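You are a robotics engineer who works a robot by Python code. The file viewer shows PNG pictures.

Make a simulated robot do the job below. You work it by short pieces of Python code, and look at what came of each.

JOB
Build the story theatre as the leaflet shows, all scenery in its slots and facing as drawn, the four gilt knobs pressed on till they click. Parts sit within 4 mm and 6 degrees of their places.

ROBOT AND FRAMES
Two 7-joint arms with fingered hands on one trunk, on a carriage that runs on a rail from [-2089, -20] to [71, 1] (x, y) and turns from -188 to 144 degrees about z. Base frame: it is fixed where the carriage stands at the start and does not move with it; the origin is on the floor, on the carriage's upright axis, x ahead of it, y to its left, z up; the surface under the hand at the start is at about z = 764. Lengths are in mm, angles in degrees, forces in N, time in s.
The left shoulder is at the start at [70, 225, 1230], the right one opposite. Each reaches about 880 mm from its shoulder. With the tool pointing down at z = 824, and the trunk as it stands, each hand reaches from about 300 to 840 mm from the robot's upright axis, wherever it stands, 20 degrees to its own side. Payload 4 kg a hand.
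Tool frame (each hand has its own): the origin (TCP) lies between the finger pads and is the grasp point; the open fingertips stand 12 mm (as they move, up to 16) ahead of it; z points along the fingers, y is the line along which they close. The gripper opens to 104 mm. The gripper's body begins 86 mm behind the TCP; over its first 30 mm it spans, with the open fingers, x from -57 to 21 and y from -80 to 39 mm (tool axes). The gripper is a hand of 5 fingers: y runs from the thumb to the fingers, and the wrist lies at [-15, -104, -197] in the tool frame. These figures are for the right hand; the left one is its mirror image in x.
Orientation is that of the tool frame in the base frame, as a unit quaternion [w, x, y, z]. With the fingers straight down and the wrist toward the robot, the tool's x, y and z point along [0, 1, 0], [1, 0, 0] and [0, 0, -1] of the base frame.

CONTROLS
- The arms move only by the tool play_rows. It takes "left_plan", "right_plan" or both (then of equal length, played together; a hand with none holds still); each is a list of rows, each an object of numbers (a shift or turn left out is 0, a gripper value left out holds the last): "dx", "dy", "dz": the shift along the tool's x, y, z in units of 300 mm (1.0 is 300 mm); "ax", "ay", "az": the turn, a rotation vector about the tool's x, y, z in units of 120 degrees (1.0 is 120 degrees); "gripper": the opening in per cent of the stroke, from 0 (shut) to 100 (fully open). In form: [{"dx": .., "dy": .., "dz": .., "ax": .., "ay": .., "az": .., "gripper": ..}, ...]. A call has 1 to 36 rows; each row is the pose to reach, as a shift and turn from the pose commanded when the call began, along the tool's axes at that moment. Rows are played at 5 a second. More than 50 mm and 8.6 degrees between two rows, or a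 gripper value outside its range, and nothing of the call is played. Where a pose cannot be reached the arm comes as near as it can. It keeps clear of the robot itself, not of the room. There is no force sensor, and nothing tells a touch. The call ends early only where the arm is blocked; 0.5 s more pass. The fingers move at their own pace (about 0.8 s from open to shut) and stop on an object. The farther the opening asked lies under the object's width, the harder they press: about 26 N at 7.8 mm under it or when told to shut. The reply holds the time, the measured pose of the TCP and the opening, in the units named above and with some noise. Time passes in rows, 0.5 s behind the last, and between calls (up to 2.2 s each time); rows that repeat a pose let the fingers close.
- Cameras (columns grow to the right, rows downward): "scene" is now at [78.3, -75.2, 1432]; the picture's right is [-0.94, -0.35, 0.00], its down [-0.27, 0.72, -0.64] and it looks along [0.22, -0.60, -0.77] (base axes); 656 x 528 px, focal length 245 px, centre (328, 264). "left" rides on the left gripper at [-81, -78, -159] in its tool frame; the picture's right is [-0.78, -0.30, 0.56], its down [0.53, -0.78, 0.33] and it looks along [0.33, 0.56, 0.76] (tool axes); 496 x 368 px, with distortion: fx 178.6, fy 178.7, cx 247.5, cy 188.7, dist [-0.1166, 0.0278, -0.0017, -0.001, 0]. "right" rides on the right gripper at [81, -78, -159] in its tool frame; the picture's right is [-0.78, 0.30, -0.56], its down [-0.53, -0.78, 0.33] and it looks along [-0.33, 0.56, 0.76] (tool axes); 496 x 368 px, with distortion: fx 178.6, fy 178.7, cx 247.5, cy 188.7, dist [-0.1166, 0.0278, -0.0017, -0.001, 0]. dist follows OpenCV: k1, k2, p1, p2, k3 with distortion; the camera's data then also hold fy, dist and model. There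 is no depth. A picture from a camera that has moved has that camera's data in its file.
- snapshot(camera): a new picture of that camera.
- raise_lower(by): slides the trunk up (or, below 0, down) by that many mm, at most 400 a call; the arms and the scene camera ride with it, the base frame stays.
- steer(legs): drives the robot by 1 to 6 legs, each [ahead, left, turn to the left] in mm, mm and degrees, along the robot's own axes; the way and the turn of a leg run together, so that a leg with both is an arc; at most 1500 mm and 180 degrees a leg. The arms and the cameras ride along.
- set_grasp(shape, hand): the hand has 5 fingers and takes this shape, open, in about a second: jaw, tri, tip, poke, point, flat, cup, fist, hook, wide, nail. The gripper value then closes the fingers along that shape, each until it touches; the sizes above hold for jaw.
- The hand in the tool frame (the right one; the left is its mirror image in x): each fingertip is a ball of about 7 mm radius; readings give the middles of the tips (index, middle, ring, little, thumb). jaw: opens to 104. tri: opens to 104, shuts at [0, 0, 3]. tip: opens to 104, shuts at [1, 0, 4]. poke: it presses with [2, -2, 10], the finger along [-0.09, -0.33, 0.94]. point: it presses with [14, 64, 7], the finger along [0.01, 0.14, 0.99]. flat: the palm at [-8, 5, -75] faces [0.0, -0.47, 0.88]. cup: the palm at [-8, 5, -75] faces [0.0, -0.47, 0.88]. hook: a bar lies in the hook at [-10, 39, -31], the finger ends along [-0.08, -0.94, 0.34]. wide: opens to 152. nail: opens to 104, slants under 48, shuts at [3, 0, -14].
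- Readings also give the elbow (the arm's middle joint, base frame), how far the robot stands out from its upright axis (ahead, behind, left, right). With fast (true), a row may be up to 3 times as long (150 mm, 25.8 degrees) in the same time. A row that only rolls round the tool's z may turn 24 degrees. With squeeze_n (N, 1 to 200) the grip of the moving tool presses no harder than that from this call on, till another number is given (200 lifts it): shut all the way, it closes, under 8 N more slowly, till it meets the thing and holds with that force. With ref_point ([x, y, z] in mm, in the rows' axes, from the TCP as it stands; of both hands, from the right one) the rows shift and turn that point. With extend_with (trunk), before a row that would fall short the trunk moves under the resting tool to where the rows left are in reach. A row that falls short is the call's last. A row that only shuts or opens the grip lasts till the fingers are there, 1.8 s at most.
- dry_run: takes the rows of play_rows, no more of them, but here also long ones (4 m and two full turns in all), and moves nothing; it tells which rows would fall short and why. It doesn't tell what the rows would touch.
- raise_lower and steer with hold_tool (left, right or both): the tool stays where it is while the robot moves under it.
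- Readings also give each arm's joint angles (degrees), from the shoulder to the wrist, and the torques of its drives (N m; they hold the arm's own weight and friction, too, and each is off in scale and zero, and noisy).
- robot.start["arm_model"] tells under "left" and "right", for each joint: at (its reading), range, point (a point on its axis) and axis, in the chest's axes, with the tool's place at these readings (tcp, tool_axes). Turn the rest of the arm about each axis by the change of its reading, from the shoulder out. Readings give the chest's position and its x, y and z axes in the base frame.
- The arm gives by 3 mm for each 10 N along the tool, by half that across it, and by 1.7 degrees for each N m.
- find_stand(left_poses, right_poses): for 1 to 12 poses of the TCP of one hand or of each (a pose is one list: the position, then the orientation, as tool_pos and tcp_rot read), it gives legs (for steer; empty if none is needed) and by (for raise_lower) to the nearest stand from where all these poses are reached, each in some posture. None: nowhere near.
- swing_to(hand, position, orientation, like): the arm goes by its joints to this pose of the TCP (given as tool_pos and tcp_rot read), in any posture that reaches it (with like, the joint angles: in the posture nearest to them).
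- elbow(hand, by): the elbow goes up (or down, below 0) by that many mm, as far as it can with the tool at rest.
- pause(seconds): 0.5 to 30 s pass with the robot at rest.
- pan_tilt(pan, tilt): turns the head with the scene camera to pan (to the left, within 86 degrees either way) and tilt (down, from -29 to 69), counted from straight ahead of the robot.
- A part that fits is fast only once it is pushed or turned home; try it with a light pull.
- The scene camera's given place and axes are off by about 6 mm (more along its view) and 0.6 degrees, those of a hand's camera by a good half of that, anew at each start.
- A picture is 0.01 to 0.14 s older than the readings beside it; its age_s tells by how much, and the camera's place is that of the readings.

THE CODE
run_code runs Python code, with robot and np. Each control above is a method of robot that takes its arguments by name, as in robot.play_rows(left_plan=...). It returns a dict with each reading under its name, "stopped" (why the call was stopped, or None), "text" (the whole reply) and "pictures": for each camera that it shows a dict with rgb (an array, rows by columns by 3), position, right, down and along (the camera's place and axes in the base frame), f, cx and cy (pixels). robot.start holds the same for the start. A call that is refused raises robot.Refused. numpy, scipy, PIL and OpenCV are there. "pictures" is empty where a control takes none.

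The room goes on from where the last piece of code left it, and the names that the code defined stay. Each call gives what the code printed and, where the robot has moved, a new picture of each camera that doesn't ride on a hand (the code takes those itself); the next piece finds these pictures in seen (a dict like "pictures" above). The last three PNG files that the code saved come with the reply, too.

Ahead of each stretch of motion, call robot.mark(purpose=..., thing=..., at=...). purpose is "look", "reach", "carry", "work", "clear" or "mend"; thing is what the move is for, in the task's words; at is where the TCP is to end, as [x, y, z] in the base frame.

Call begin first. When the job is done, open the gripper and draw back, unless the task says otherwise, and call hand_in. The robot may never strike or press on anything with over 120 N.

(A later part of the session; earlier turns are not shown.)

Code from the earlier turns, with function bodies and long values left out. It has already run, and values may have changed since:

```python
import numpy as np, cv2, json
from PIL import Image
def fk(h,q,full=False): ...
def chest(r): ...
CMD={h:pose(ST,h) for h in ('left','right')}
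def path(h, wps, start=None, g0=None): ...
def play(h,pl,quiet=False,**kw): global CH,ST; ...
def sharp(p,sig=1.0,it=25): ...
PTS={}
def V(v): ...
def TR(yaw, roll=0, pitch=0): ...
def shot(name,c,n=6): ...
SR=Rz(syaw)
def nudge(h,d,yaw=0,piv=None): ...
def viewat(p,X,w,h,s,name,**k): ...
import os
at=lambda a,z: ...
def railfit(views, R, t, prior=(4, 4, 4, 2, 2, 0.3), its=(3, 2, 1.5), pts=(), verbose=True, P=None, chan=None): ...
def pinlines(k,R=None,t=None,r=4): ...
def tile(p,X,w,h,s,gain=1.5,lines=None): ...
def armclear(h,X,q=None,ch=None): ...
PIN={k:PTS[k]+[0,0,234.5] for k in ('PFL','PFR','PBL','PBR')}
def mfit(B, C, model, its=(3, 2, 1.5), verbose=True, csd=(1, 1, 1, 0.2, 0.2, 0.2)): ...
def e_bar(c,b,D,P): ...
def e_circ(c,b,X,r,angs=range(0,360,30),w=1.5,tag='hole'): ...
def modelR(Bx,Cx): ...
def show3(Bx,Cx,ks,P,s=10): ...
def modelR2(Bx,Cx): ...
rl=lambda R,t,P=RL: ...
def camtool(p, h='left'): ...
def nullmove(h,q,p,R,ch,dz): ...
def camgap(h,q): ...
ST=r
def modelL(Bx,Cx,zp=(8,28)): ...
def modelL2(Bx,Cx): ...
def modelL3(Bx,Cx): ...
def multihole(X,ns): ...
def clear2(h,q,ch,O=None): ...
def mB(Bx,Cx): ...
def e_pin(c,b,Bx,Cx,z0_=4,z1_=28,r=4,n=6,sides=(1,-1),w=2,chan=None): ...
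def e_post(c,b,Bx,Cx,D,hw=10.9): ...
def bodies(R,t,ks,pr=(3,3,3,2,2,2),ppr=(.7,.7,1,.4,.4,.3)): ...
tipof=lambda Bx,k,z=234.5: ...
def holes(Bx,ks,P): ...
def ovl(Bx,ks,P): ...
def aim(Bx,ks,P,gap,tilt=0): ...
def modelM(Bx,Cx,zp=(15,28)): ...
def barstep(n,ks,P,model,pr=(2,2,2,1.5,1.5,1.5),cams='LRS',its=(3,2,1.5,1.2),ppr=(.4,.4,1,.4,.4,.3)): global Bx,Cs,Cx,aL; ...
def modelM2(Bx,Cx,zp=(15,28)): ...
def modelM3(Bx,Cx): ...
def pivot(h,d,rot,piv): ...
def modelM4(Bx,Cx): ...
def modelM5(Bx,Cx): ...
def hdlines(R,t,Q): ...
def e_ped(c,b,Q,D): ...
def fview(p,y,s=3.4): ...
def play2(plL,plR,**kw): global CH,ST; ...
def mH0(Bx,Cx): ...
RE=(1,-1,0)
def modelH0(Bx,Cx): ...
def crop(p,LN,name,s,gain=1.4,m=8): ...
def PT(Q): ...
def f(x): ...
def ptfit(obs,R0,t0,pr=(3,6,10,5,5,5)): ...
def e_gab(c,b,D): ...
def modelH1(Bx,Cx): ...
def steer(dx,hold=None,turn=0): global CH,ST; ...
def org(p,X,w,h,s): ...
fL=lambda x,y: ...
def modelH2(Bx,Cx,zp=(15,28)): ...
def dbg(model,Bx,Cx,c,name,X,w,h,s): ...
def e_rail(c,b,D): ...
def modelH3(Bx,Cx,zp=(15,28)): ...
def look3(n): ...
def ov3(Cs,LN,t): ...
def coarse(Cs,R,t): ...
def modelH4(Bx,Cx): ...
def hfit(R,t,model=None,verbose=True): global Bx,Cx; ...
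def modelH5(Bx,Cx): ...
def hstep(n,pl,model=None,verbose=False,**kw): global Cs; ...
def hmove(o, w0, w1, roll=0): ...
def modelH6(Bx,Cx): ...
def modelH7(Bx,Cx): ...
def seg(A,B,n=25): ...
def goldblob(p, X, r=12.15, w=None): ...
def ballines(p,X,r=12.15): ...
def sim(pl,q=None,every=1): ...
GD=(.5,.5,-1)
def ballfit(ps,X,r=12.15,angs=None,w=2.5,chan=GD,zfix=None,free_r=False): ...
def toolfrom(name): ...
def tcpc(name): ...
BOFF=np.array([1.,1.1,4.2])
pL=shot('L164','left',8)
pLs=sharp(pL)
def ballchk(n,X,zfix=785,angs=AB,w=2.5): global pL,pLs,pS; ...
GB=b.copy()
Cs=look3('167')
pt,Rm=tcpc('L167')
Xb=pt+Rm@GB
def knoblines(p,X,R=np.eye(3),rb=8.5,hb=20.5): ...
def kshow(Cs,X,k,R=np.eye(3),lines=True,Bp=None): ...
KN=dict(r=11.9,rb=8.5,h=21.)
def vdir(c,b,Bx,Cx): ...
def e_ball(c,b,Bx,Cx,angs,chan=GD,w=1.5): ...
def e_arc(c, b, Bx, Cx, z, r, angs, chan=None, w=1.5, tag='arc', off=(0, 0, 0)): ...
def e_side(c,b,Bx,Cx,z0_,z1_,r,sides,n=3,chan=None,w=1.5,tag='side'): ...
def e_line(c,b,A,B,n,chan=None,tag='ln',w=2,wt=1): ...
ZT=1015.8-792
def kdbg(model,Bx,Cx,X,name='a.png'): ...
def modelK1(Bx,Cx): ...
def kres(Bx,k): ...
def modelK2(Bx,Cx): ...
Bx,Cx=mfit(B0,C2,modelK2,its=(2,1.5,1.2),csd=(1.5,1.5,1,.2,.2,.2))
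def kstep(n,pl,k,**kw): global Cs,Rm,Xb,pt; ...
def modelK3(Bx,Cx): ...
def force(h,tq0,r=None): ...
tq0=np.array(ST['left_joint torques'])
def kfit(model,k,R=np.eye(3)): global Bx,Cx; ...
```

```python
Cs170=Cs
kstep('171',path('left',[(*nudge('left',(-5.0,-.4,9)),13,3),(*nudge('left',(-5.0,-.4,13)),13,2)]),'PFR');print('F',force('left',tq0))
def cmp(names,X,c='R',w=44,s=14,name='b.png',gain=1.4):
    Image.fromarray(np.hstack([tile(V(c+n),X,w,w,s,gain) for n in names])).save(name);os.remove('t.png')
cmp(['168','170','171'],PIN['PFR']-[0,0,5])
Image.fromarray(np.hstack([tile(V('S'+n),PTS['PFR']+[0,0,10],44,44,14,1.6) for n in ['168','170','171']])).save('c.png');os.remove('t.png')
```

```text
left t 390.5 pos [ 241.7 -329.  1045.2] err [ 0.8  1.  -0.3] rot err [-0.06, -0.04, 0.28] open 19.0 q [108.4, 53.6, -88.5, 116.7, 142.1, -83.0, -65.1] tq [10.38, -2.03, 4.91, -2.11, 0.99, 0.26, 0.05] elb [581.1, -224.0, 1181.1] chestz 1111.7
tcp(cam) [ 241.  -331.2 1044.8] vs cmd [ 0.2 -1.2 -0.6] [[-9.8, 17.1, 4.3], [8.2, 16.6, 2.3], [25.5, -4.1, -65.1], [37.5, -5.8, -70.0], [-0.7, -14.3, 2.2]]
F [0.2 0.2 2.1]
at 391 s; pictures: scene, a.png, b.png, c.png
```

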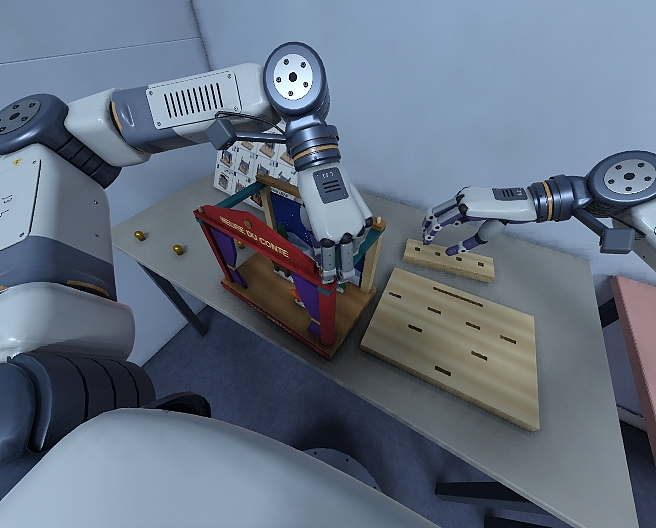

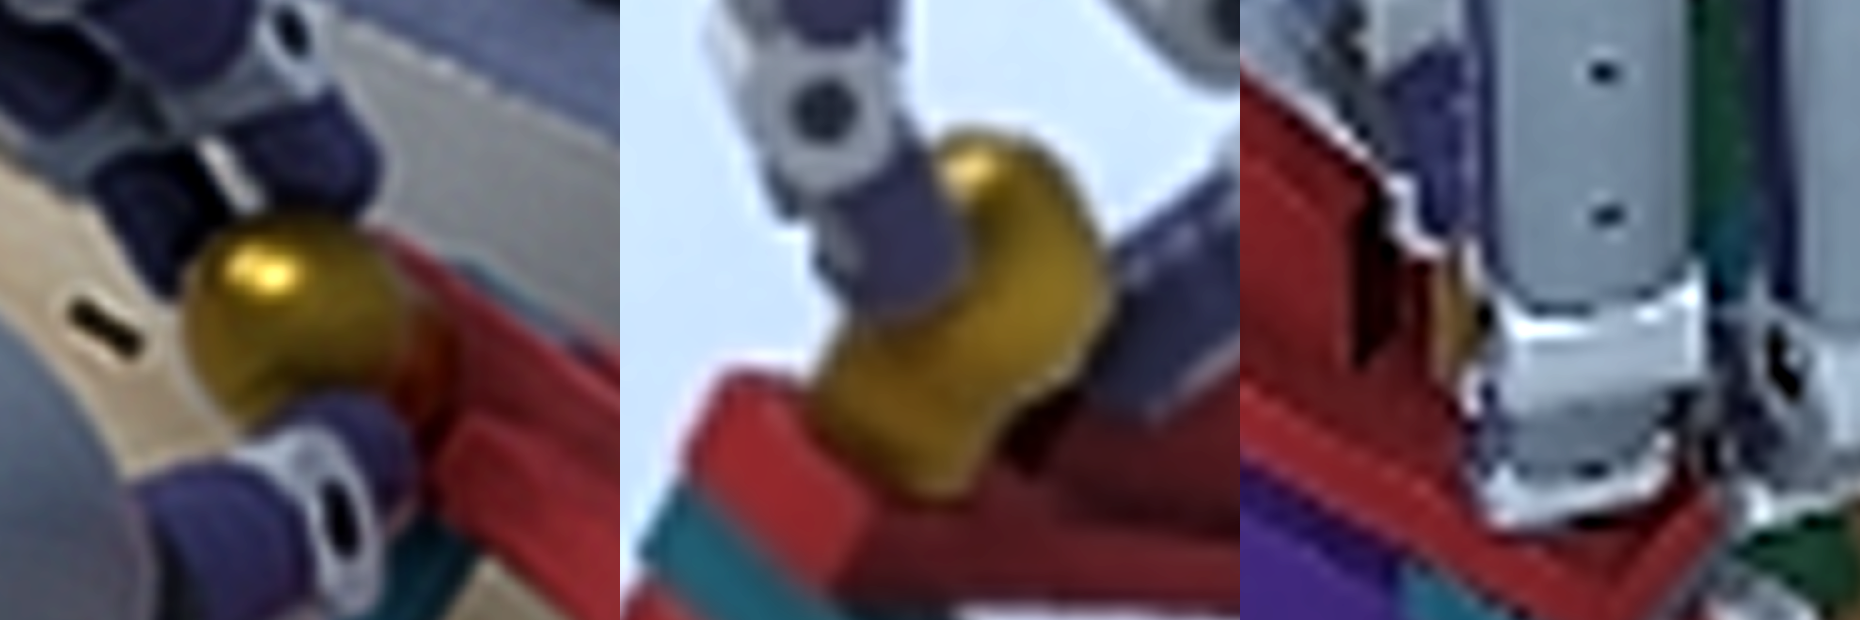

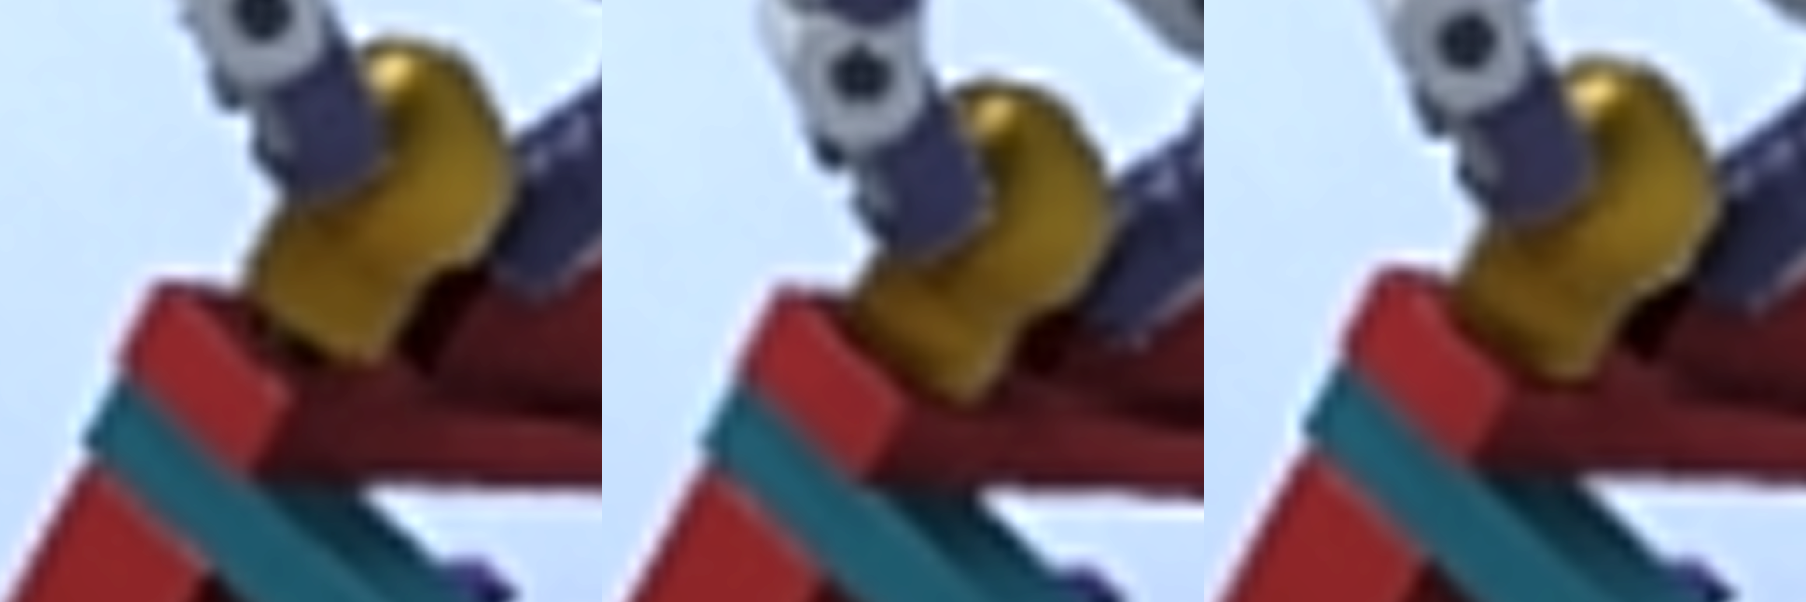

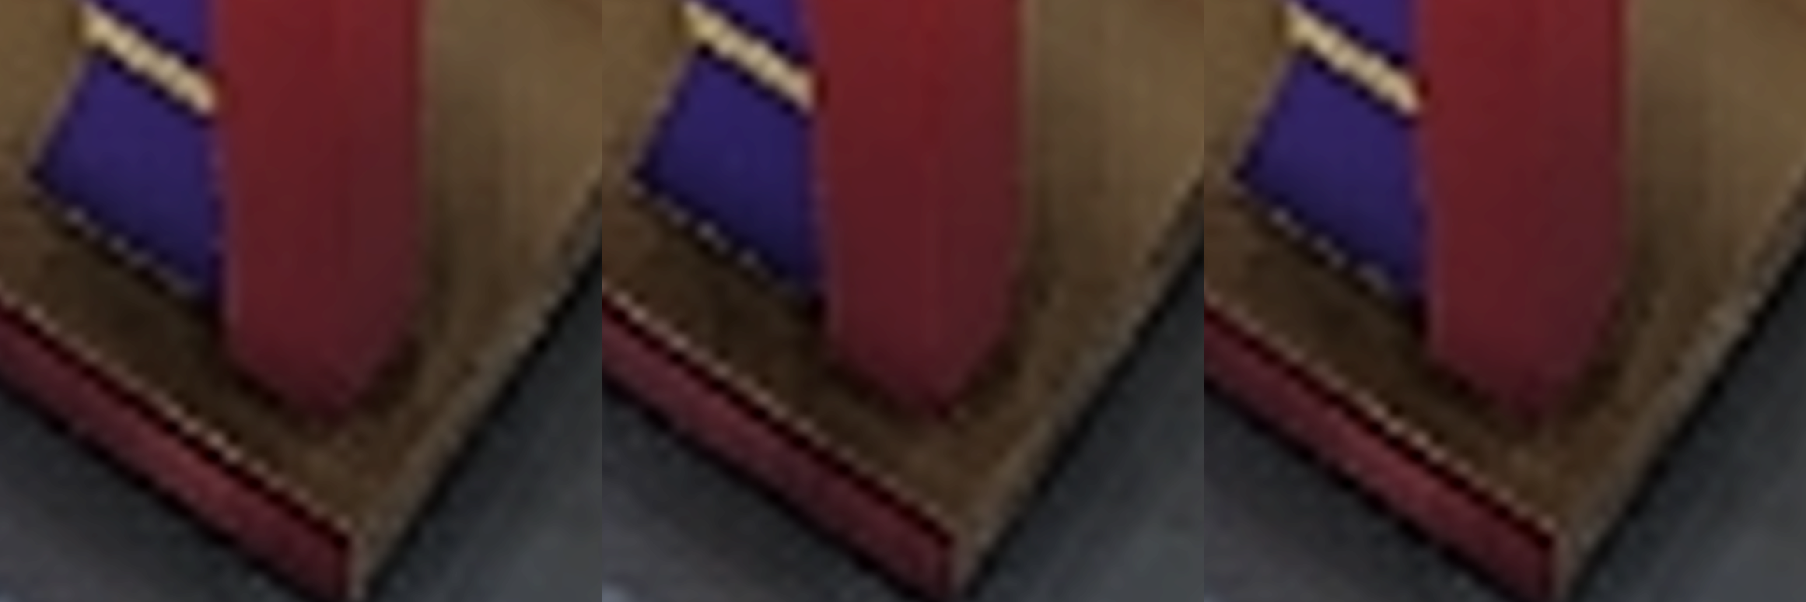

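```python
kstep('172',path('left',[(*nudge('left',(0,.3,-4)),13,2),(*nudge('left',(3.5,.3,-10)),13,3),(*nudge('left',(4.2,.3,-16.5)),13,3)]),'PFR');print('F',force('left',tq0))
cmp(['169','170','172'],PIN['PFR']-[0,0,5])
def relk(n,X):
    # knob outline and header end, each fitted alone in the right camera
    p=V('R'+n);out=[]
    for mod in(lambda Bx,Cx:e_ball('R','b',Bx,Cx,range(-30,55,8)),lambda Bx,Cx:e_line('R','b',(-11.8,10.8,-21-11.8),(-11.8,-10.8,-21-11.8),6,RE)+e_line('R','b',(-11.8,10.8,-21-2),(-11.8,10.8,-21-10),3,RE)+e_line('R','b',(-10,10.8,-21),(-4,10.8,-21),3,RE)):
        B,_=mfit({'b':[SR,X,(.01,.01,.01,.01,5,5)]},{'R':p},mod,its=(3,2,1.5),verbose=False,csd=(.01,)*6);out.append(B['b'][1])
    return out[0],out[1],out[0]-out[1]
for n in('168','169','170','171','172'): print(n,*relk(n,at('PFR',1037+(4 if n=='168' else 0))+[3,0,0]))
```

```text
left t 392.8 pos [ 243.4 -328.8 1039.1] err [-1.7  1.2 10.1] rot err [-0.22, 0.52, 0.29] open 20.7 q [107.3, 54.5, -88.3, 117.1, 141.5, -82.7, -65.8] tq [4.03, -2.3, -0.92, 1.19, -2.66, -0.77, -0.18] elb [584.1, -223.6, 1176.2] chestz 1111.9
tcp(cam) [ 242.1 -329.6 1039.5] vs cmd [-3.   0.4 10.5] [[-9.3, 17.0, 3.1], [8.2, 16.6, 2.3], [25.5, -4.1, -65.1], [37.5, -5.8, -70.0], [-0.2, -12.4, 1.7]]
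F [  2.5  -2.2 -22.4]
168 [ 240.3 -326.3 1041.4] [ 240.3 -326.4 1036.5] [-0.   0.2  5. ]
169 [ 240.3 -326.3 1036.3] [ 240.3 -326.4 1035.1] [-0.   0.1  1.2]
170 [ 240.3 -327.7 1038.1] [ 240.3 -328.  1037.8] [-0.   0.3  0.3]
171 [ 240.3 -326.3 1039.8] [ 240.3 -326.4 1039.1] [-0.   0.2  0.6]
172 [ 240.3 -325.8 1038.5] [ 240.3 -325.8 1037.5] [-0. -0.  1.]
at 393 s; pictures: scene, a.png, b.png
```

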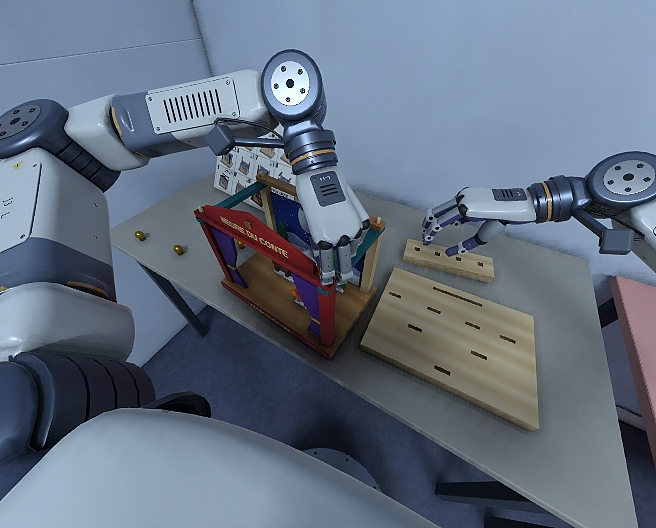

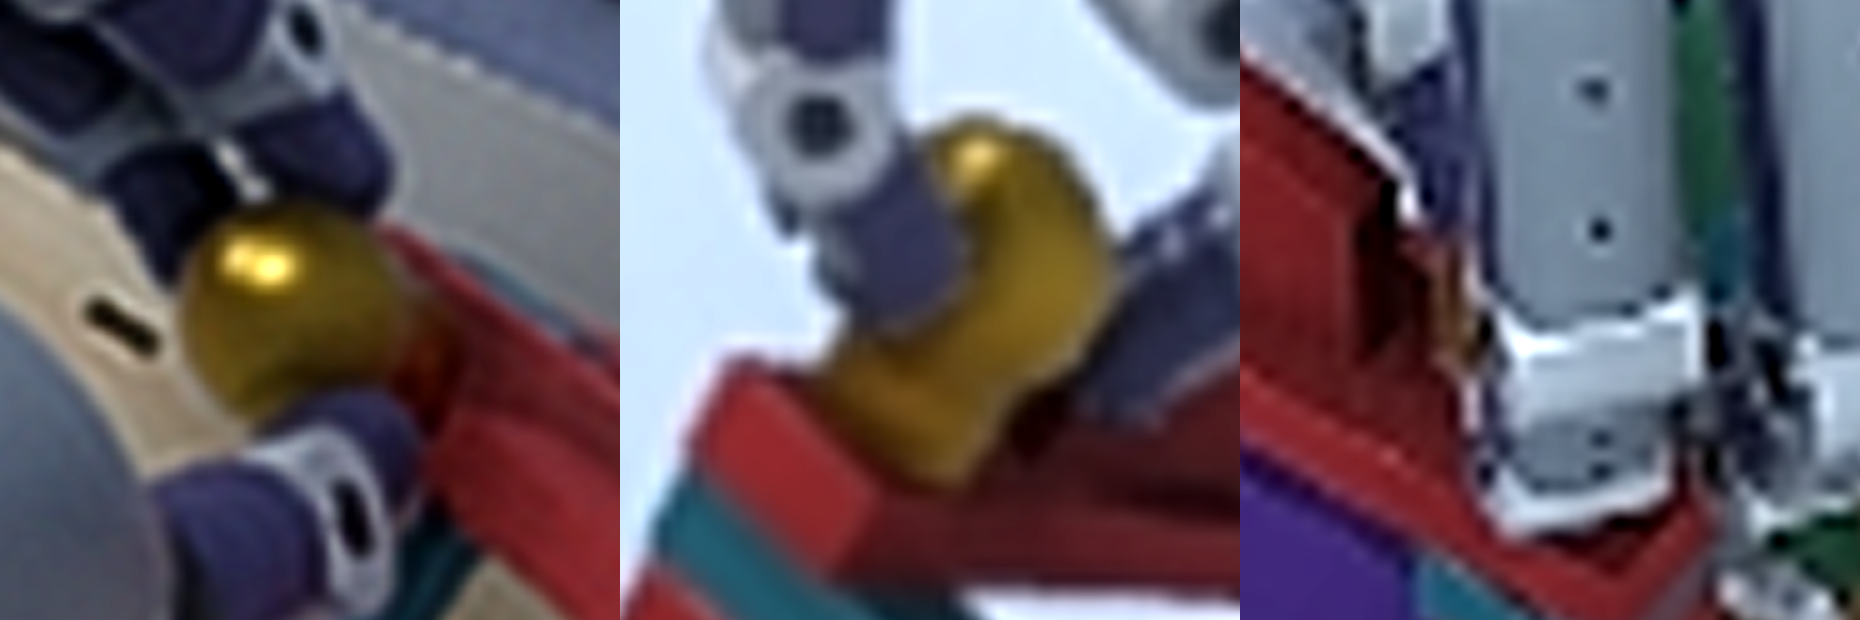

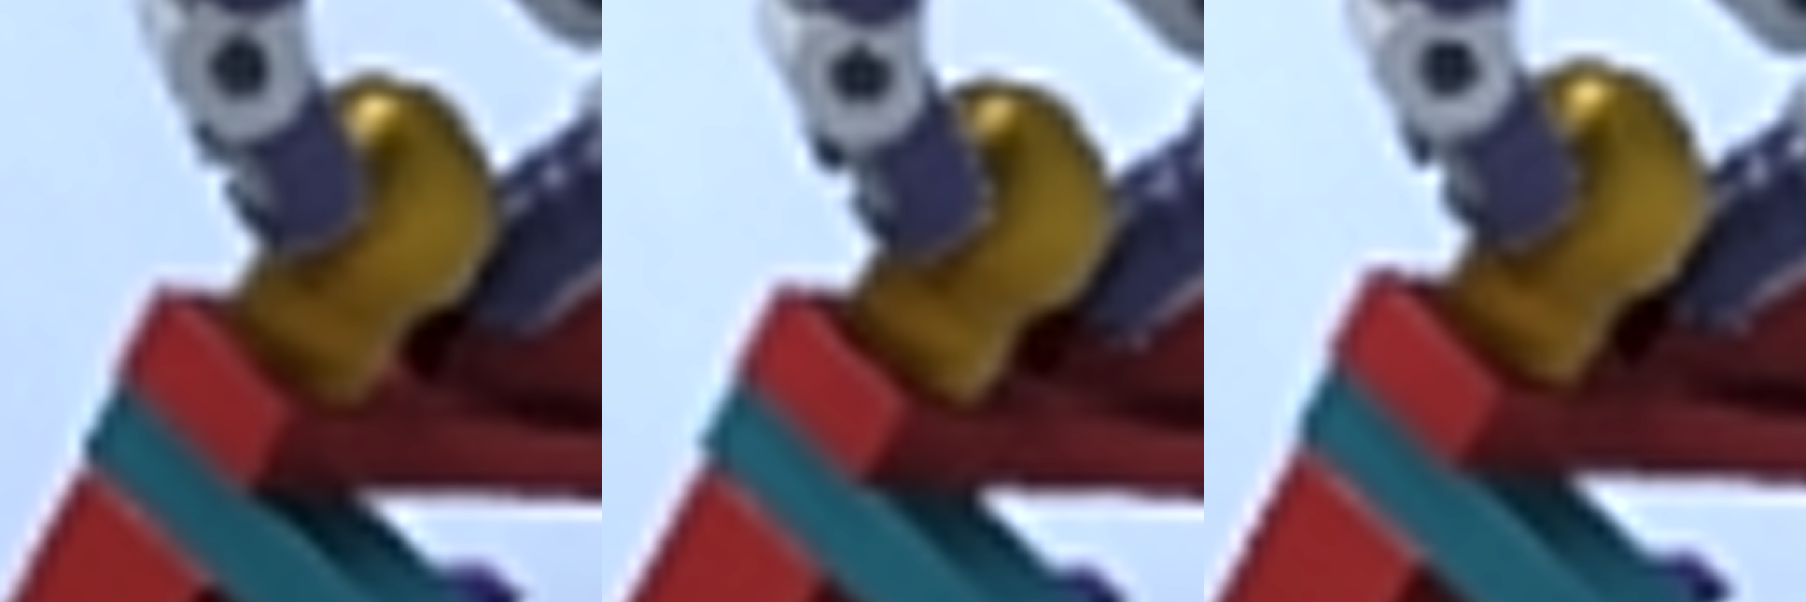

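```python
RK=TR(-42,0,1.5);RP=TR(-60,0,1.5)
pn,Rn=nudge('left',(-4.2,-.2,12))
plA=path('left',[(pn,Rn,13,4),(pn,Rn,30),(pn+[0,0,8],Rn,30,8),(pn+[2,-4,32],Rn,30,24),((275,-387,1082),TR(-100,0,1.5),34),((400,-425,1082),TR(-52,0,1.5),40,44),((612,-440,1078),TR(-30,0,1.5),40,44),((648,-465,1000),TR(-36,0,1.5),40,44),(at('K4',890),RK,40,44),(at('K4',830),RK,40,30)])
q1=sim(plA,every=3)
pl2=path('left',[(at('K4',789),RK),(at('K4',830),RK),((648,-470,1000),TR(-36,0,1.5)),((610,-465,1076),TR(-30,0,1.5)),((300,-470,1076),TR(-50,0,1.5)),(at('PBR',1066),RP),(at('PBR',1036),RP)],start=plA[-1][:2])
q2=sim(pl2,q1,every=3)
```

```text
[ 244. -330. 1032.] [107.  54. -89. 117. 141. -83. -66.] e 0.1 m 23 cam 63 clr 140
[ 241. -330. 1041.] [107.  54. -88. 117. 142. -83. -66.] e 0.0 m 22 cam 63 clr 147
[ 242. -332. 1061.] [109.  53. -87. 115. 144. -85. -65.] e 0.3 m 20 cam 61 clr 162
[ 259. -360. 1077.] [112.  56. -88. 111. 142. -83. -58.] e 0.0 m 22 cam 69 clr 179
[ 293. -392. 1082.] [114.  61. -91. 109. 137. -79. -47.] e 0.0 m 27 cam 83 clr 191
[ 346. -409. 1082.] [117.  70. -93. 110. 129. -76. -35.] e 0.0 m 34 cam 94 clr 198
[ 400. -425. 1082.] [120.  76. -95. 110. 119. -74. -21.] e 0.0 m 34 cam 103 clr 203
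[ 527. -434. 1080.] [120.  83. -95.  97. 115. -79. -27.] e 0.0 m 36 cam 98 clr 215
[ 624. -448. 1052.] [117.  83. -98.  82. 114. -79. -37.] e 0.0 m 36 cam 91 clr 225
[ 648. -468.  963.] [ 107.   81. -103.   74.  122.  -71.  -55.] e 0.0 m 42 cam 85 clr 191
[ 647. -474.  860.] [  95.   78. -107.   70.  132.  -61.  -69.] e 0.0 m 32 cam 88 clr 162
[ 647. -474.  830.] [  91.   77. -108.   69.  135.  -57.  -73.] e 0.0 m 29 cam 90 clr 153
[ 647. -474.  789.] [  86.   75. -109.   66.  140.  -53.  -78.] e 0.0 m 24 cam 92 clr 144
[ 647. -473.  898.] [ 101.   80. -107.   73.  127.  -63.  -62.] e 0.0 m 37 cam 87 clr 168
[ 648. -470. 1000.] [ 112.   80. -102.   73.  120.  -74.  -50.] e 0.0 m 41 cam 85 clr 206
[ 610. -465. 1076.] [120.  80. -99.  81. 113. -79. -32.] e 0.0 m 36 cam 95 clr 228
[ 494. -467. 1076.] [120.  77. -98.  97. 114. -74. -21.] e 0.0 m 41 cam 103 clr 200
[ 378. -469. 1076.] [120.  69. -98. 107. 114. -68. -12.] e 0.0 m 37 cam 106 clr 195
[ 263. -488. 1071.] [117.  54. -98. 107. 115. -61.  -8.] e 0.0 m 37 cam 107 clr 183
[ 225. -506. 1036.] [112.  48. -98. 105. 114. -56. -12.] e 0.0 m 39 cam 107 clr 157
at 393 s; pictures: none, as the robot has not moved
```

```python
robot.mark(purpose='clear',thing='gilt knob',at=[float(v) for v in np.round(plA[8][0])])
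print([np.round(p[0]).tolist() for p in plA[:9]])
play('left',plA[:7]);Cs=look3('173')
robot.mark(purpose='reach',thing='gilt knob',at=[647.,-474.,789.])
cmp(['167','172','173'],PIN['PFR']-[0,0,5]);print(relk('173',at('PFR',1037)+[3,0,0]))
Image.fromarray(kshow(Cs,at('PFR',1037),'PFR',lines=False)).save('a.png');os.remove('t.png')
```

```text
[[244.0, -330.0, 1032.0], [243.0, -330.0, 1035.0], [242.0, -330.0, 1038.0], [241.0, -330.0, 1041.0], [241.0, -330.0, 1041.0], [241.0, -330.0, 1049.0], [242.0, -332.0, 1061.0], [243.0, -334.0, 1073.0], [251.0, -347.0, 1075.0]]
left t 395.3 pos [ 242.1 -332.4 1062.3] err [ 0.2 -0.5  1.3] rot err [0.1, -0.09, 0.18] open 31.2 q [109.6, 53.0, -87.5, 115.0, 143.6, -84.8, -64.6] tq [10.59, -2.39, 4.8, -2.31, 0.91, 0.16, 0.0] elb [579.1, -225.1, 1186.1] chestz 1113.6
(array([ 240.3, -327.2, 1037.7]), array([ 240.3, -326.6, 1036.8]), array([-0. , -0.6,  0.8]))
at 395 s; pictures: scene, b.png, a.png
```

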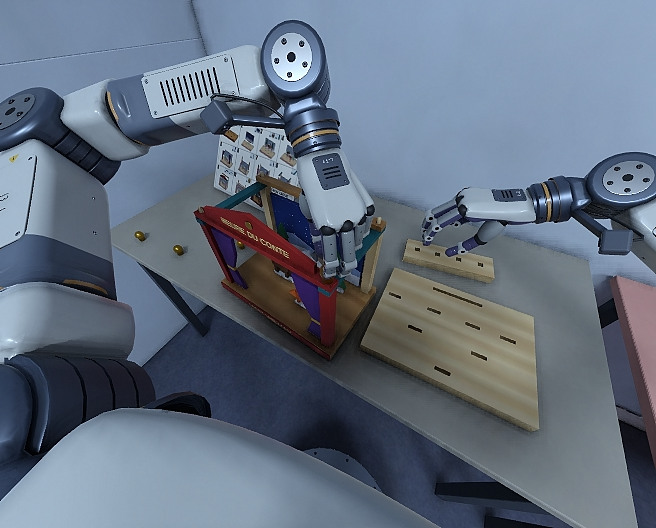

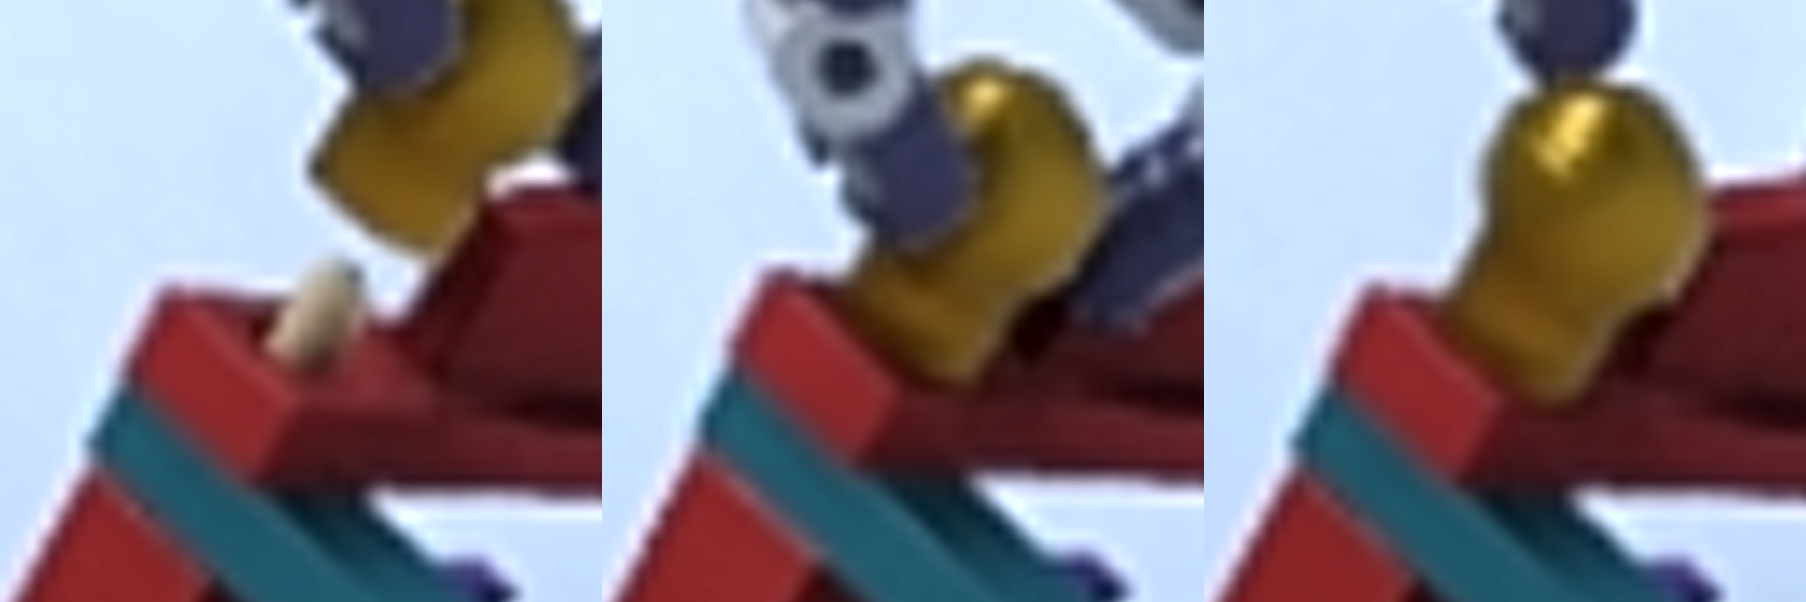

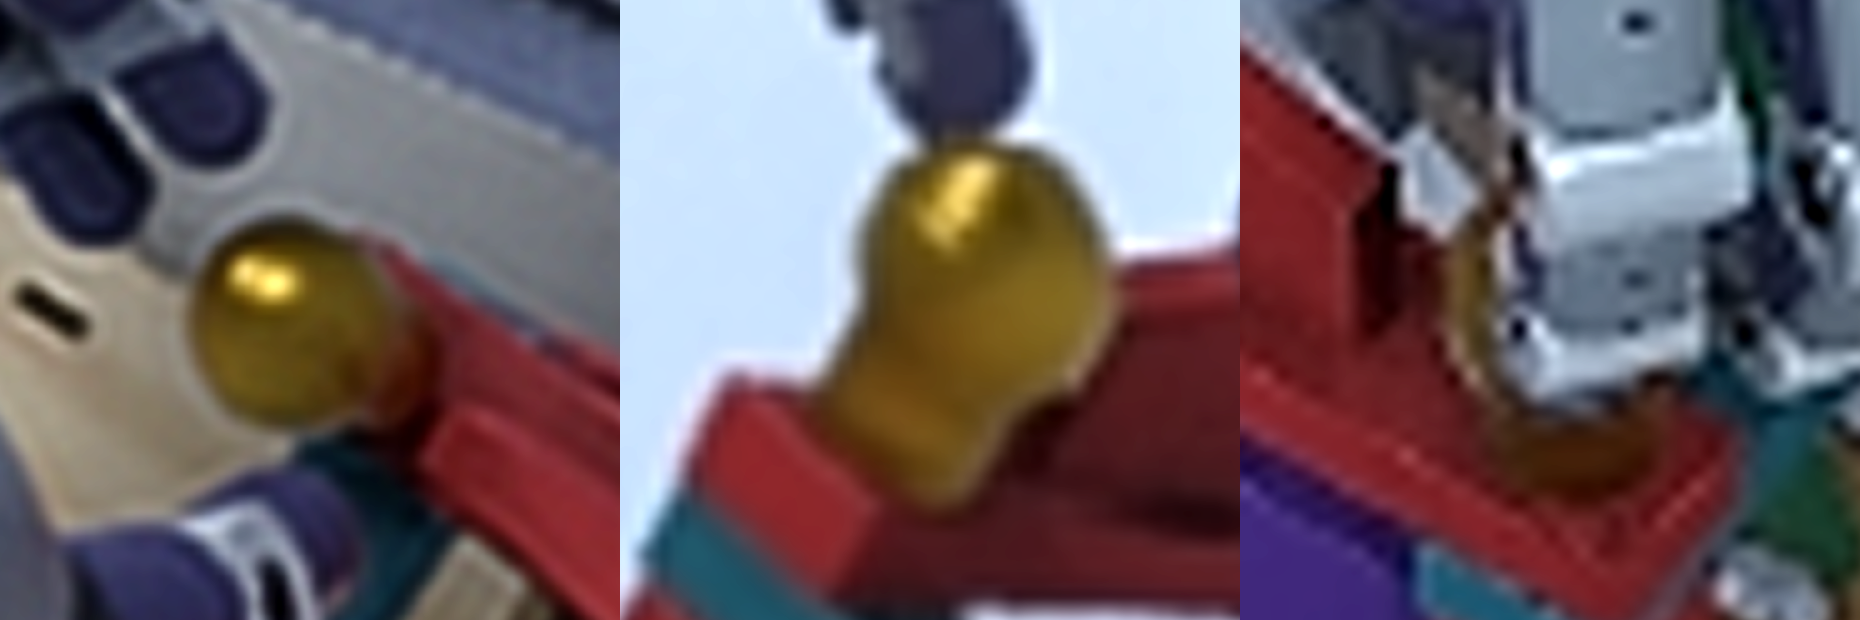

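```python
play('left',plA[7:])
def hoverchk(n,k):
    global pL,pLs
    pL=shot('L'+n,'left',8);pLs=sharp(pL);X,r_,n_,sd=ballfit([pLs],at(k,785),r=11.7,zfix=785,w=4.5,angs=[list(range(-125,70,12))+[110,122]]);pt,Rm=tcpc('L'+n);d=X-(pt+Rm@BOFF);print(X,r_,n_,sd,'tcp',pt,'move',d)
    viewat(pLs,at(k,800),120,100,8,'a.png',gain=1.4,lines=ballines(pL,X,11.7),step=0);return X,d
BOFF=np.array([1.3,1.6,3.6])
X,d=hoverchk('174','K4')
```

```text
left t 401.1 pos [ 650.  -473.1  827.7] err [ 3.   1.4 -2.3] rot err [0.12, 0.24, -0.09] open 40.7 q [90.8, 76.9, -107.9, 68.8, 134.9, -57.4, -73.3] tq [9.07, -0.69, 5.24, -0.65, 0.81, 0.12, -0.02] elb [635.0, -111.1, 1108.4] chestz 1112.0
[ 648.9 -475.   785. ] 11.541925202274854 19 0.14599798265499084 tcp [ 647.5 -472.3  827.3] move [  1.6  -0.6 -38.7]
at 401 s; pictures: scene, a.png
```

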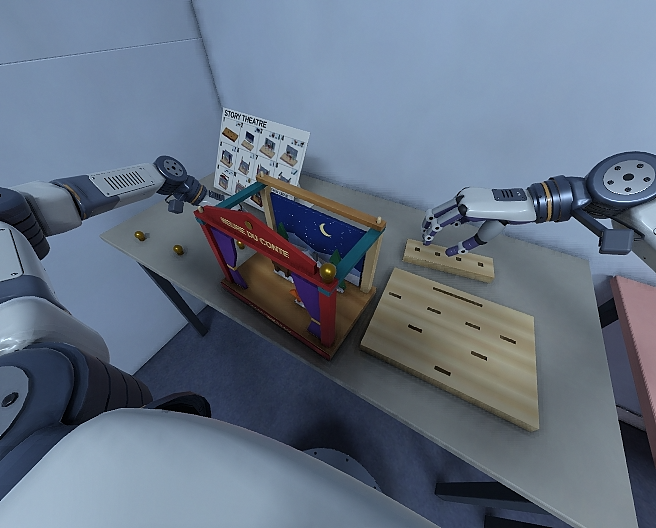

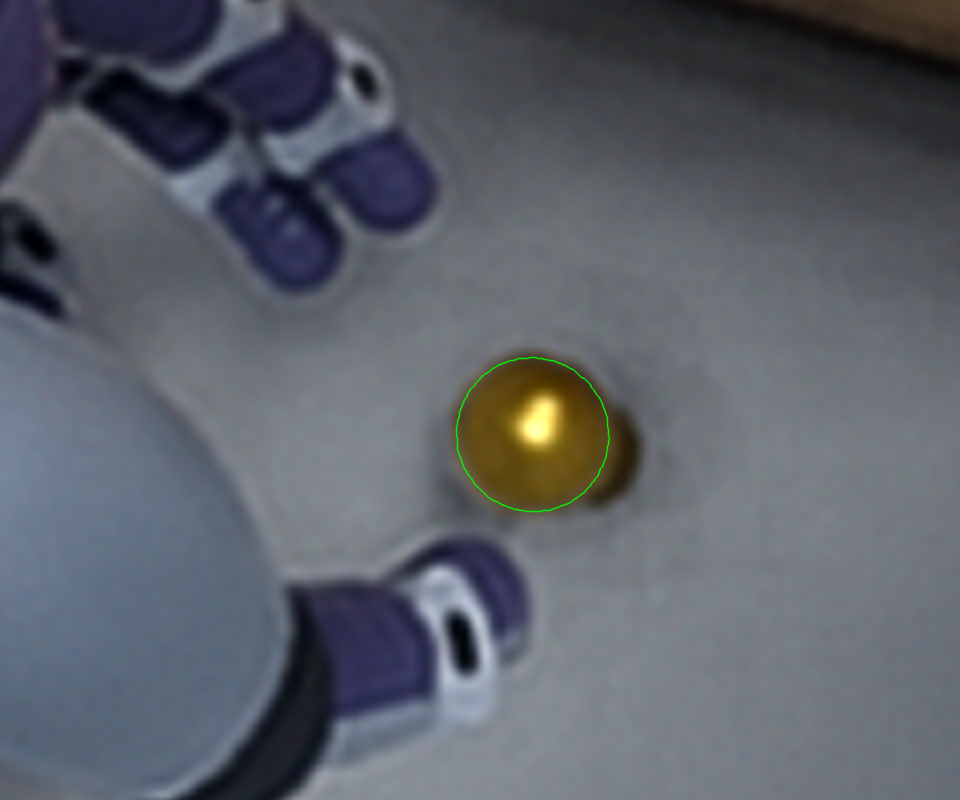

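```python
p0=CMD['left'][0]
play('left',path('left',[(p0+[d[0]*.7,d[1],-16],RK,37,20),(p0+[d[0]*.7,d[1],d[2]],RK,31,12)]))
X2,b,Rm=ballchk('175',X)
```

```text
left t 402.1 pos [ 648.5 -475.3  790.2] err [ 0.4 -0.2 -1.1] rot err [0.12, 0.24, -0.09] open 32.8 q [84.5, 74.5, -107.2, 65.5, 139.2, -54.3, -78.4] tq [9.88, 1.14, 4.78, -0.54, 0.59, 0.21, 0.05] elb [632.3, -122.0, 1095.4] chestz 1112.0
[ 647.9 -475.6  785. ] 11.66 18 0.11 in tool [-0.1 -0.2  3.6] tcp [ 647.9 -475.7  788.6] [[-8.9, 22.0, 3.6], [9.6, 23.4, 4.0], [25.2, -6.3, -54.8], [36.0, -7.5, -61.0], [0.8, -24.7, 3.4]]
at 402 s; pictures: scene, a.png
```

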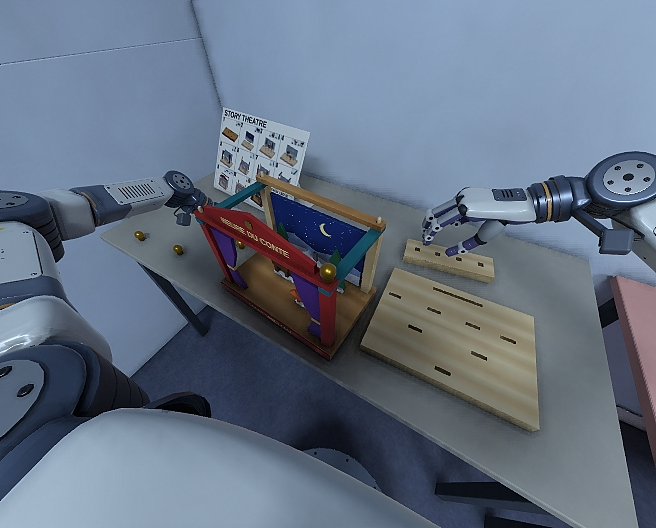

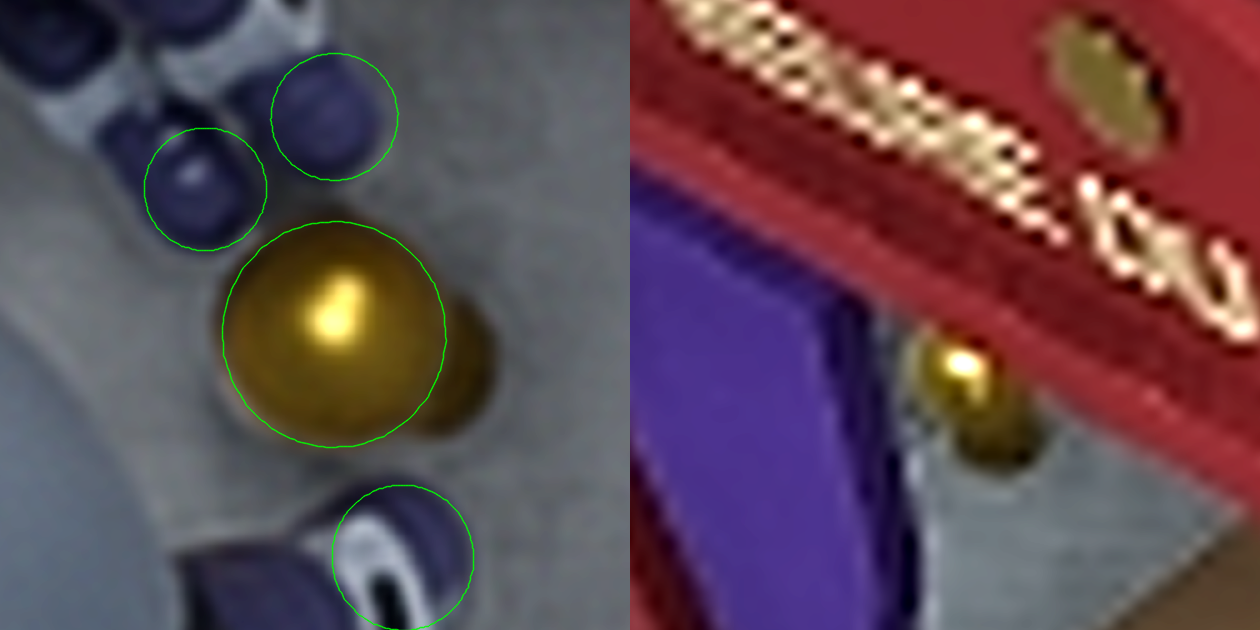

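```python
AG=[list(range(-20,41,10))+list(range(-140,-110,10))+list(range(120,150,10))]
def kclose(n,b,Rm,X):
    e=(b-BOFF)*[1,1,0]*.9;p0=CMD['left'][0]+Rm@e;R0=CMD['left'][1]
    play('left',[(p0,R0,27.5),(p0,R0,24),(p0,R0,20.5),(p0,R0,16.5),(p0,R0,16.5)]);return ballchk(n,X,angs=AG)
X2,b,Rm=kclose('176',b,Rm,X2)
```

```text
left t 403.8 pos [ 649.9 -473.4  790.3] err [ 1.6 -0.4 -1. ] rot err [0.12, 0.24, -0.09] open 20.5 q [84.6, 74.9, -107.2, 65.9, 139.0, -54.2, -78.3] tq [9.3, 0.65, 4.61, -0.72, 0.67, 0.07, -0.01] elb [633.7, -118.3, 1096.4] chestz 1112.0
[ 645.8 -477.   785. ] 11.79 10 0.03 in tool [1.3 2.7 4.4] tcp [ 646.8 -474.   789.3] [[-8.6, 17.2, 2.8], [8.8, 17.0, 2.8], [24.4, -5.7, -63.8], [36.4, -5.8, -69.9], [-1.0, -14.4, 2.2]]
at 404 s; pictures: scene, a.png
```

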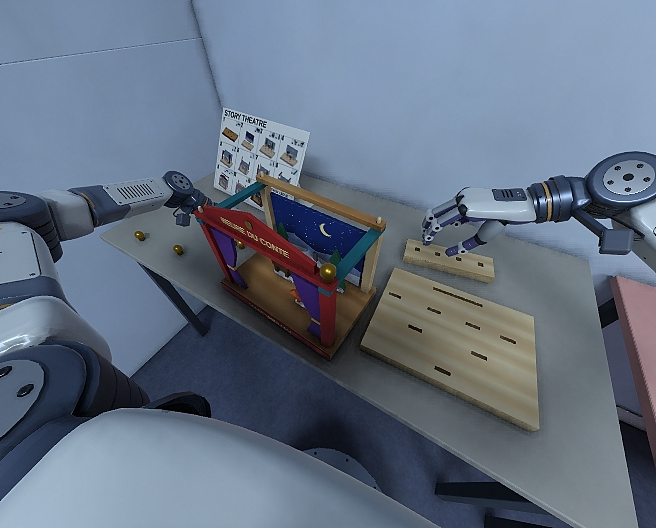

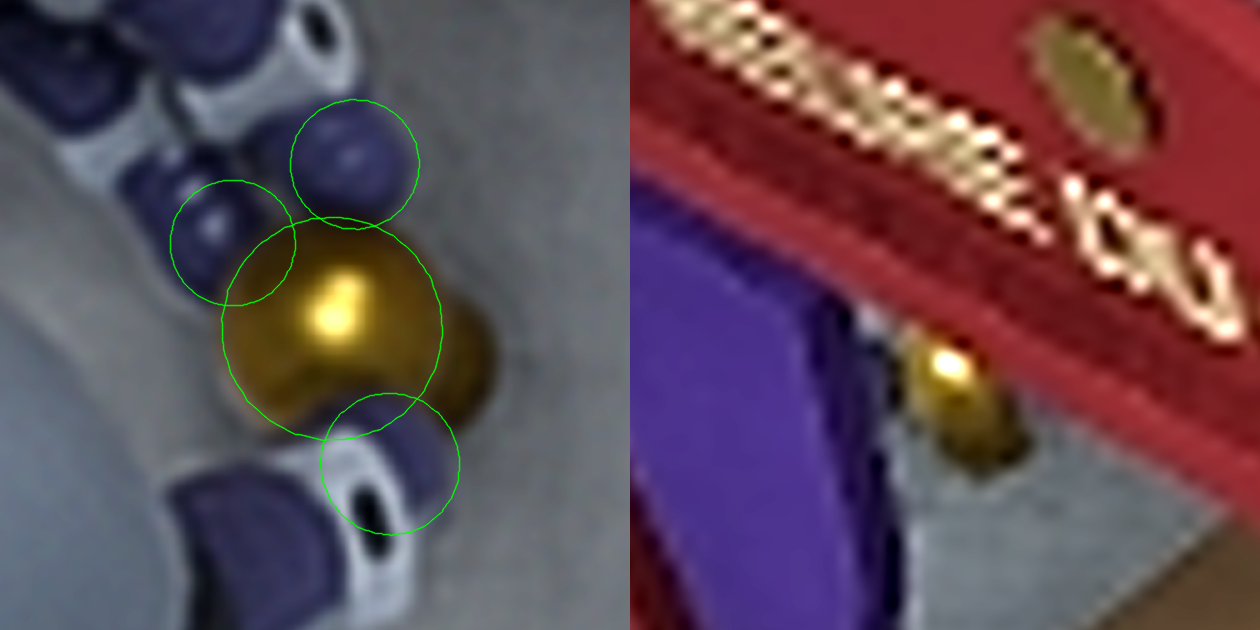

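```python
GB=b.copy();tgt=at('PBR',1056.5)-RP@GB;print(tgt)
robot.mark(purpose='carry',thing='gilt knob',at=[float(v) for v in np.round(at('PBR',1041))])
p0=CMD['left'][0]
pl=path('left',[(p0+[0,0,12],RK,None,12),(p0+[0,0,42],RK,None,30),((648,-470,1000),TR(-36,0,1.5),None,44),((610,-465,1078),TR(-30,0,1.5),None,44),((300,-475,1078),TR(-50,0,1.5),None,45),(tgt+[0,0,8],RP,None,30),(tgt,RP,None,8)])
play('left',pl);print(ST['left_fingertips'])
Cs=look3('177');pt,Rm=tcpc('L177');Xb=pt+Rm@GB;print(pt,Xb)
Image.fromarray(np.vstack([kshow(Cs,Xb,'PBR',lines=False),kshow(Cs,Xb,'PBR')])).save('a.png');os.remove('t.png')
```

```text
[ 226.9 -502.9 1060.8]
left t 408.3 pos [ 228.3 -505.  1059.8] err [ 1.4 -2.1 -1. ] rot err [0.06, 0.03, 0.25] open 21.8 q [113.9, 48.0, -96.6, 103.6, 115.3, -59.3, -11.2] tq [12.0, -2.21, 5.42, -1.7, 0.05, 0.61, 0.04] elb [562.1, -243.9, 1209.2] chestz 1111.8
[[-8.6, 17.2, 2.8], [9.5, 16.3, 2.9], [24.6, -3.5, -65.3], [36.4, -5.8, -69.9], [-1.1, -14.6, 2.1]]
[ 226.8 -504.9 1059. ] [ 225.1 -507.4 1054.7]
at 408 s; pictures: scene, a.png
```

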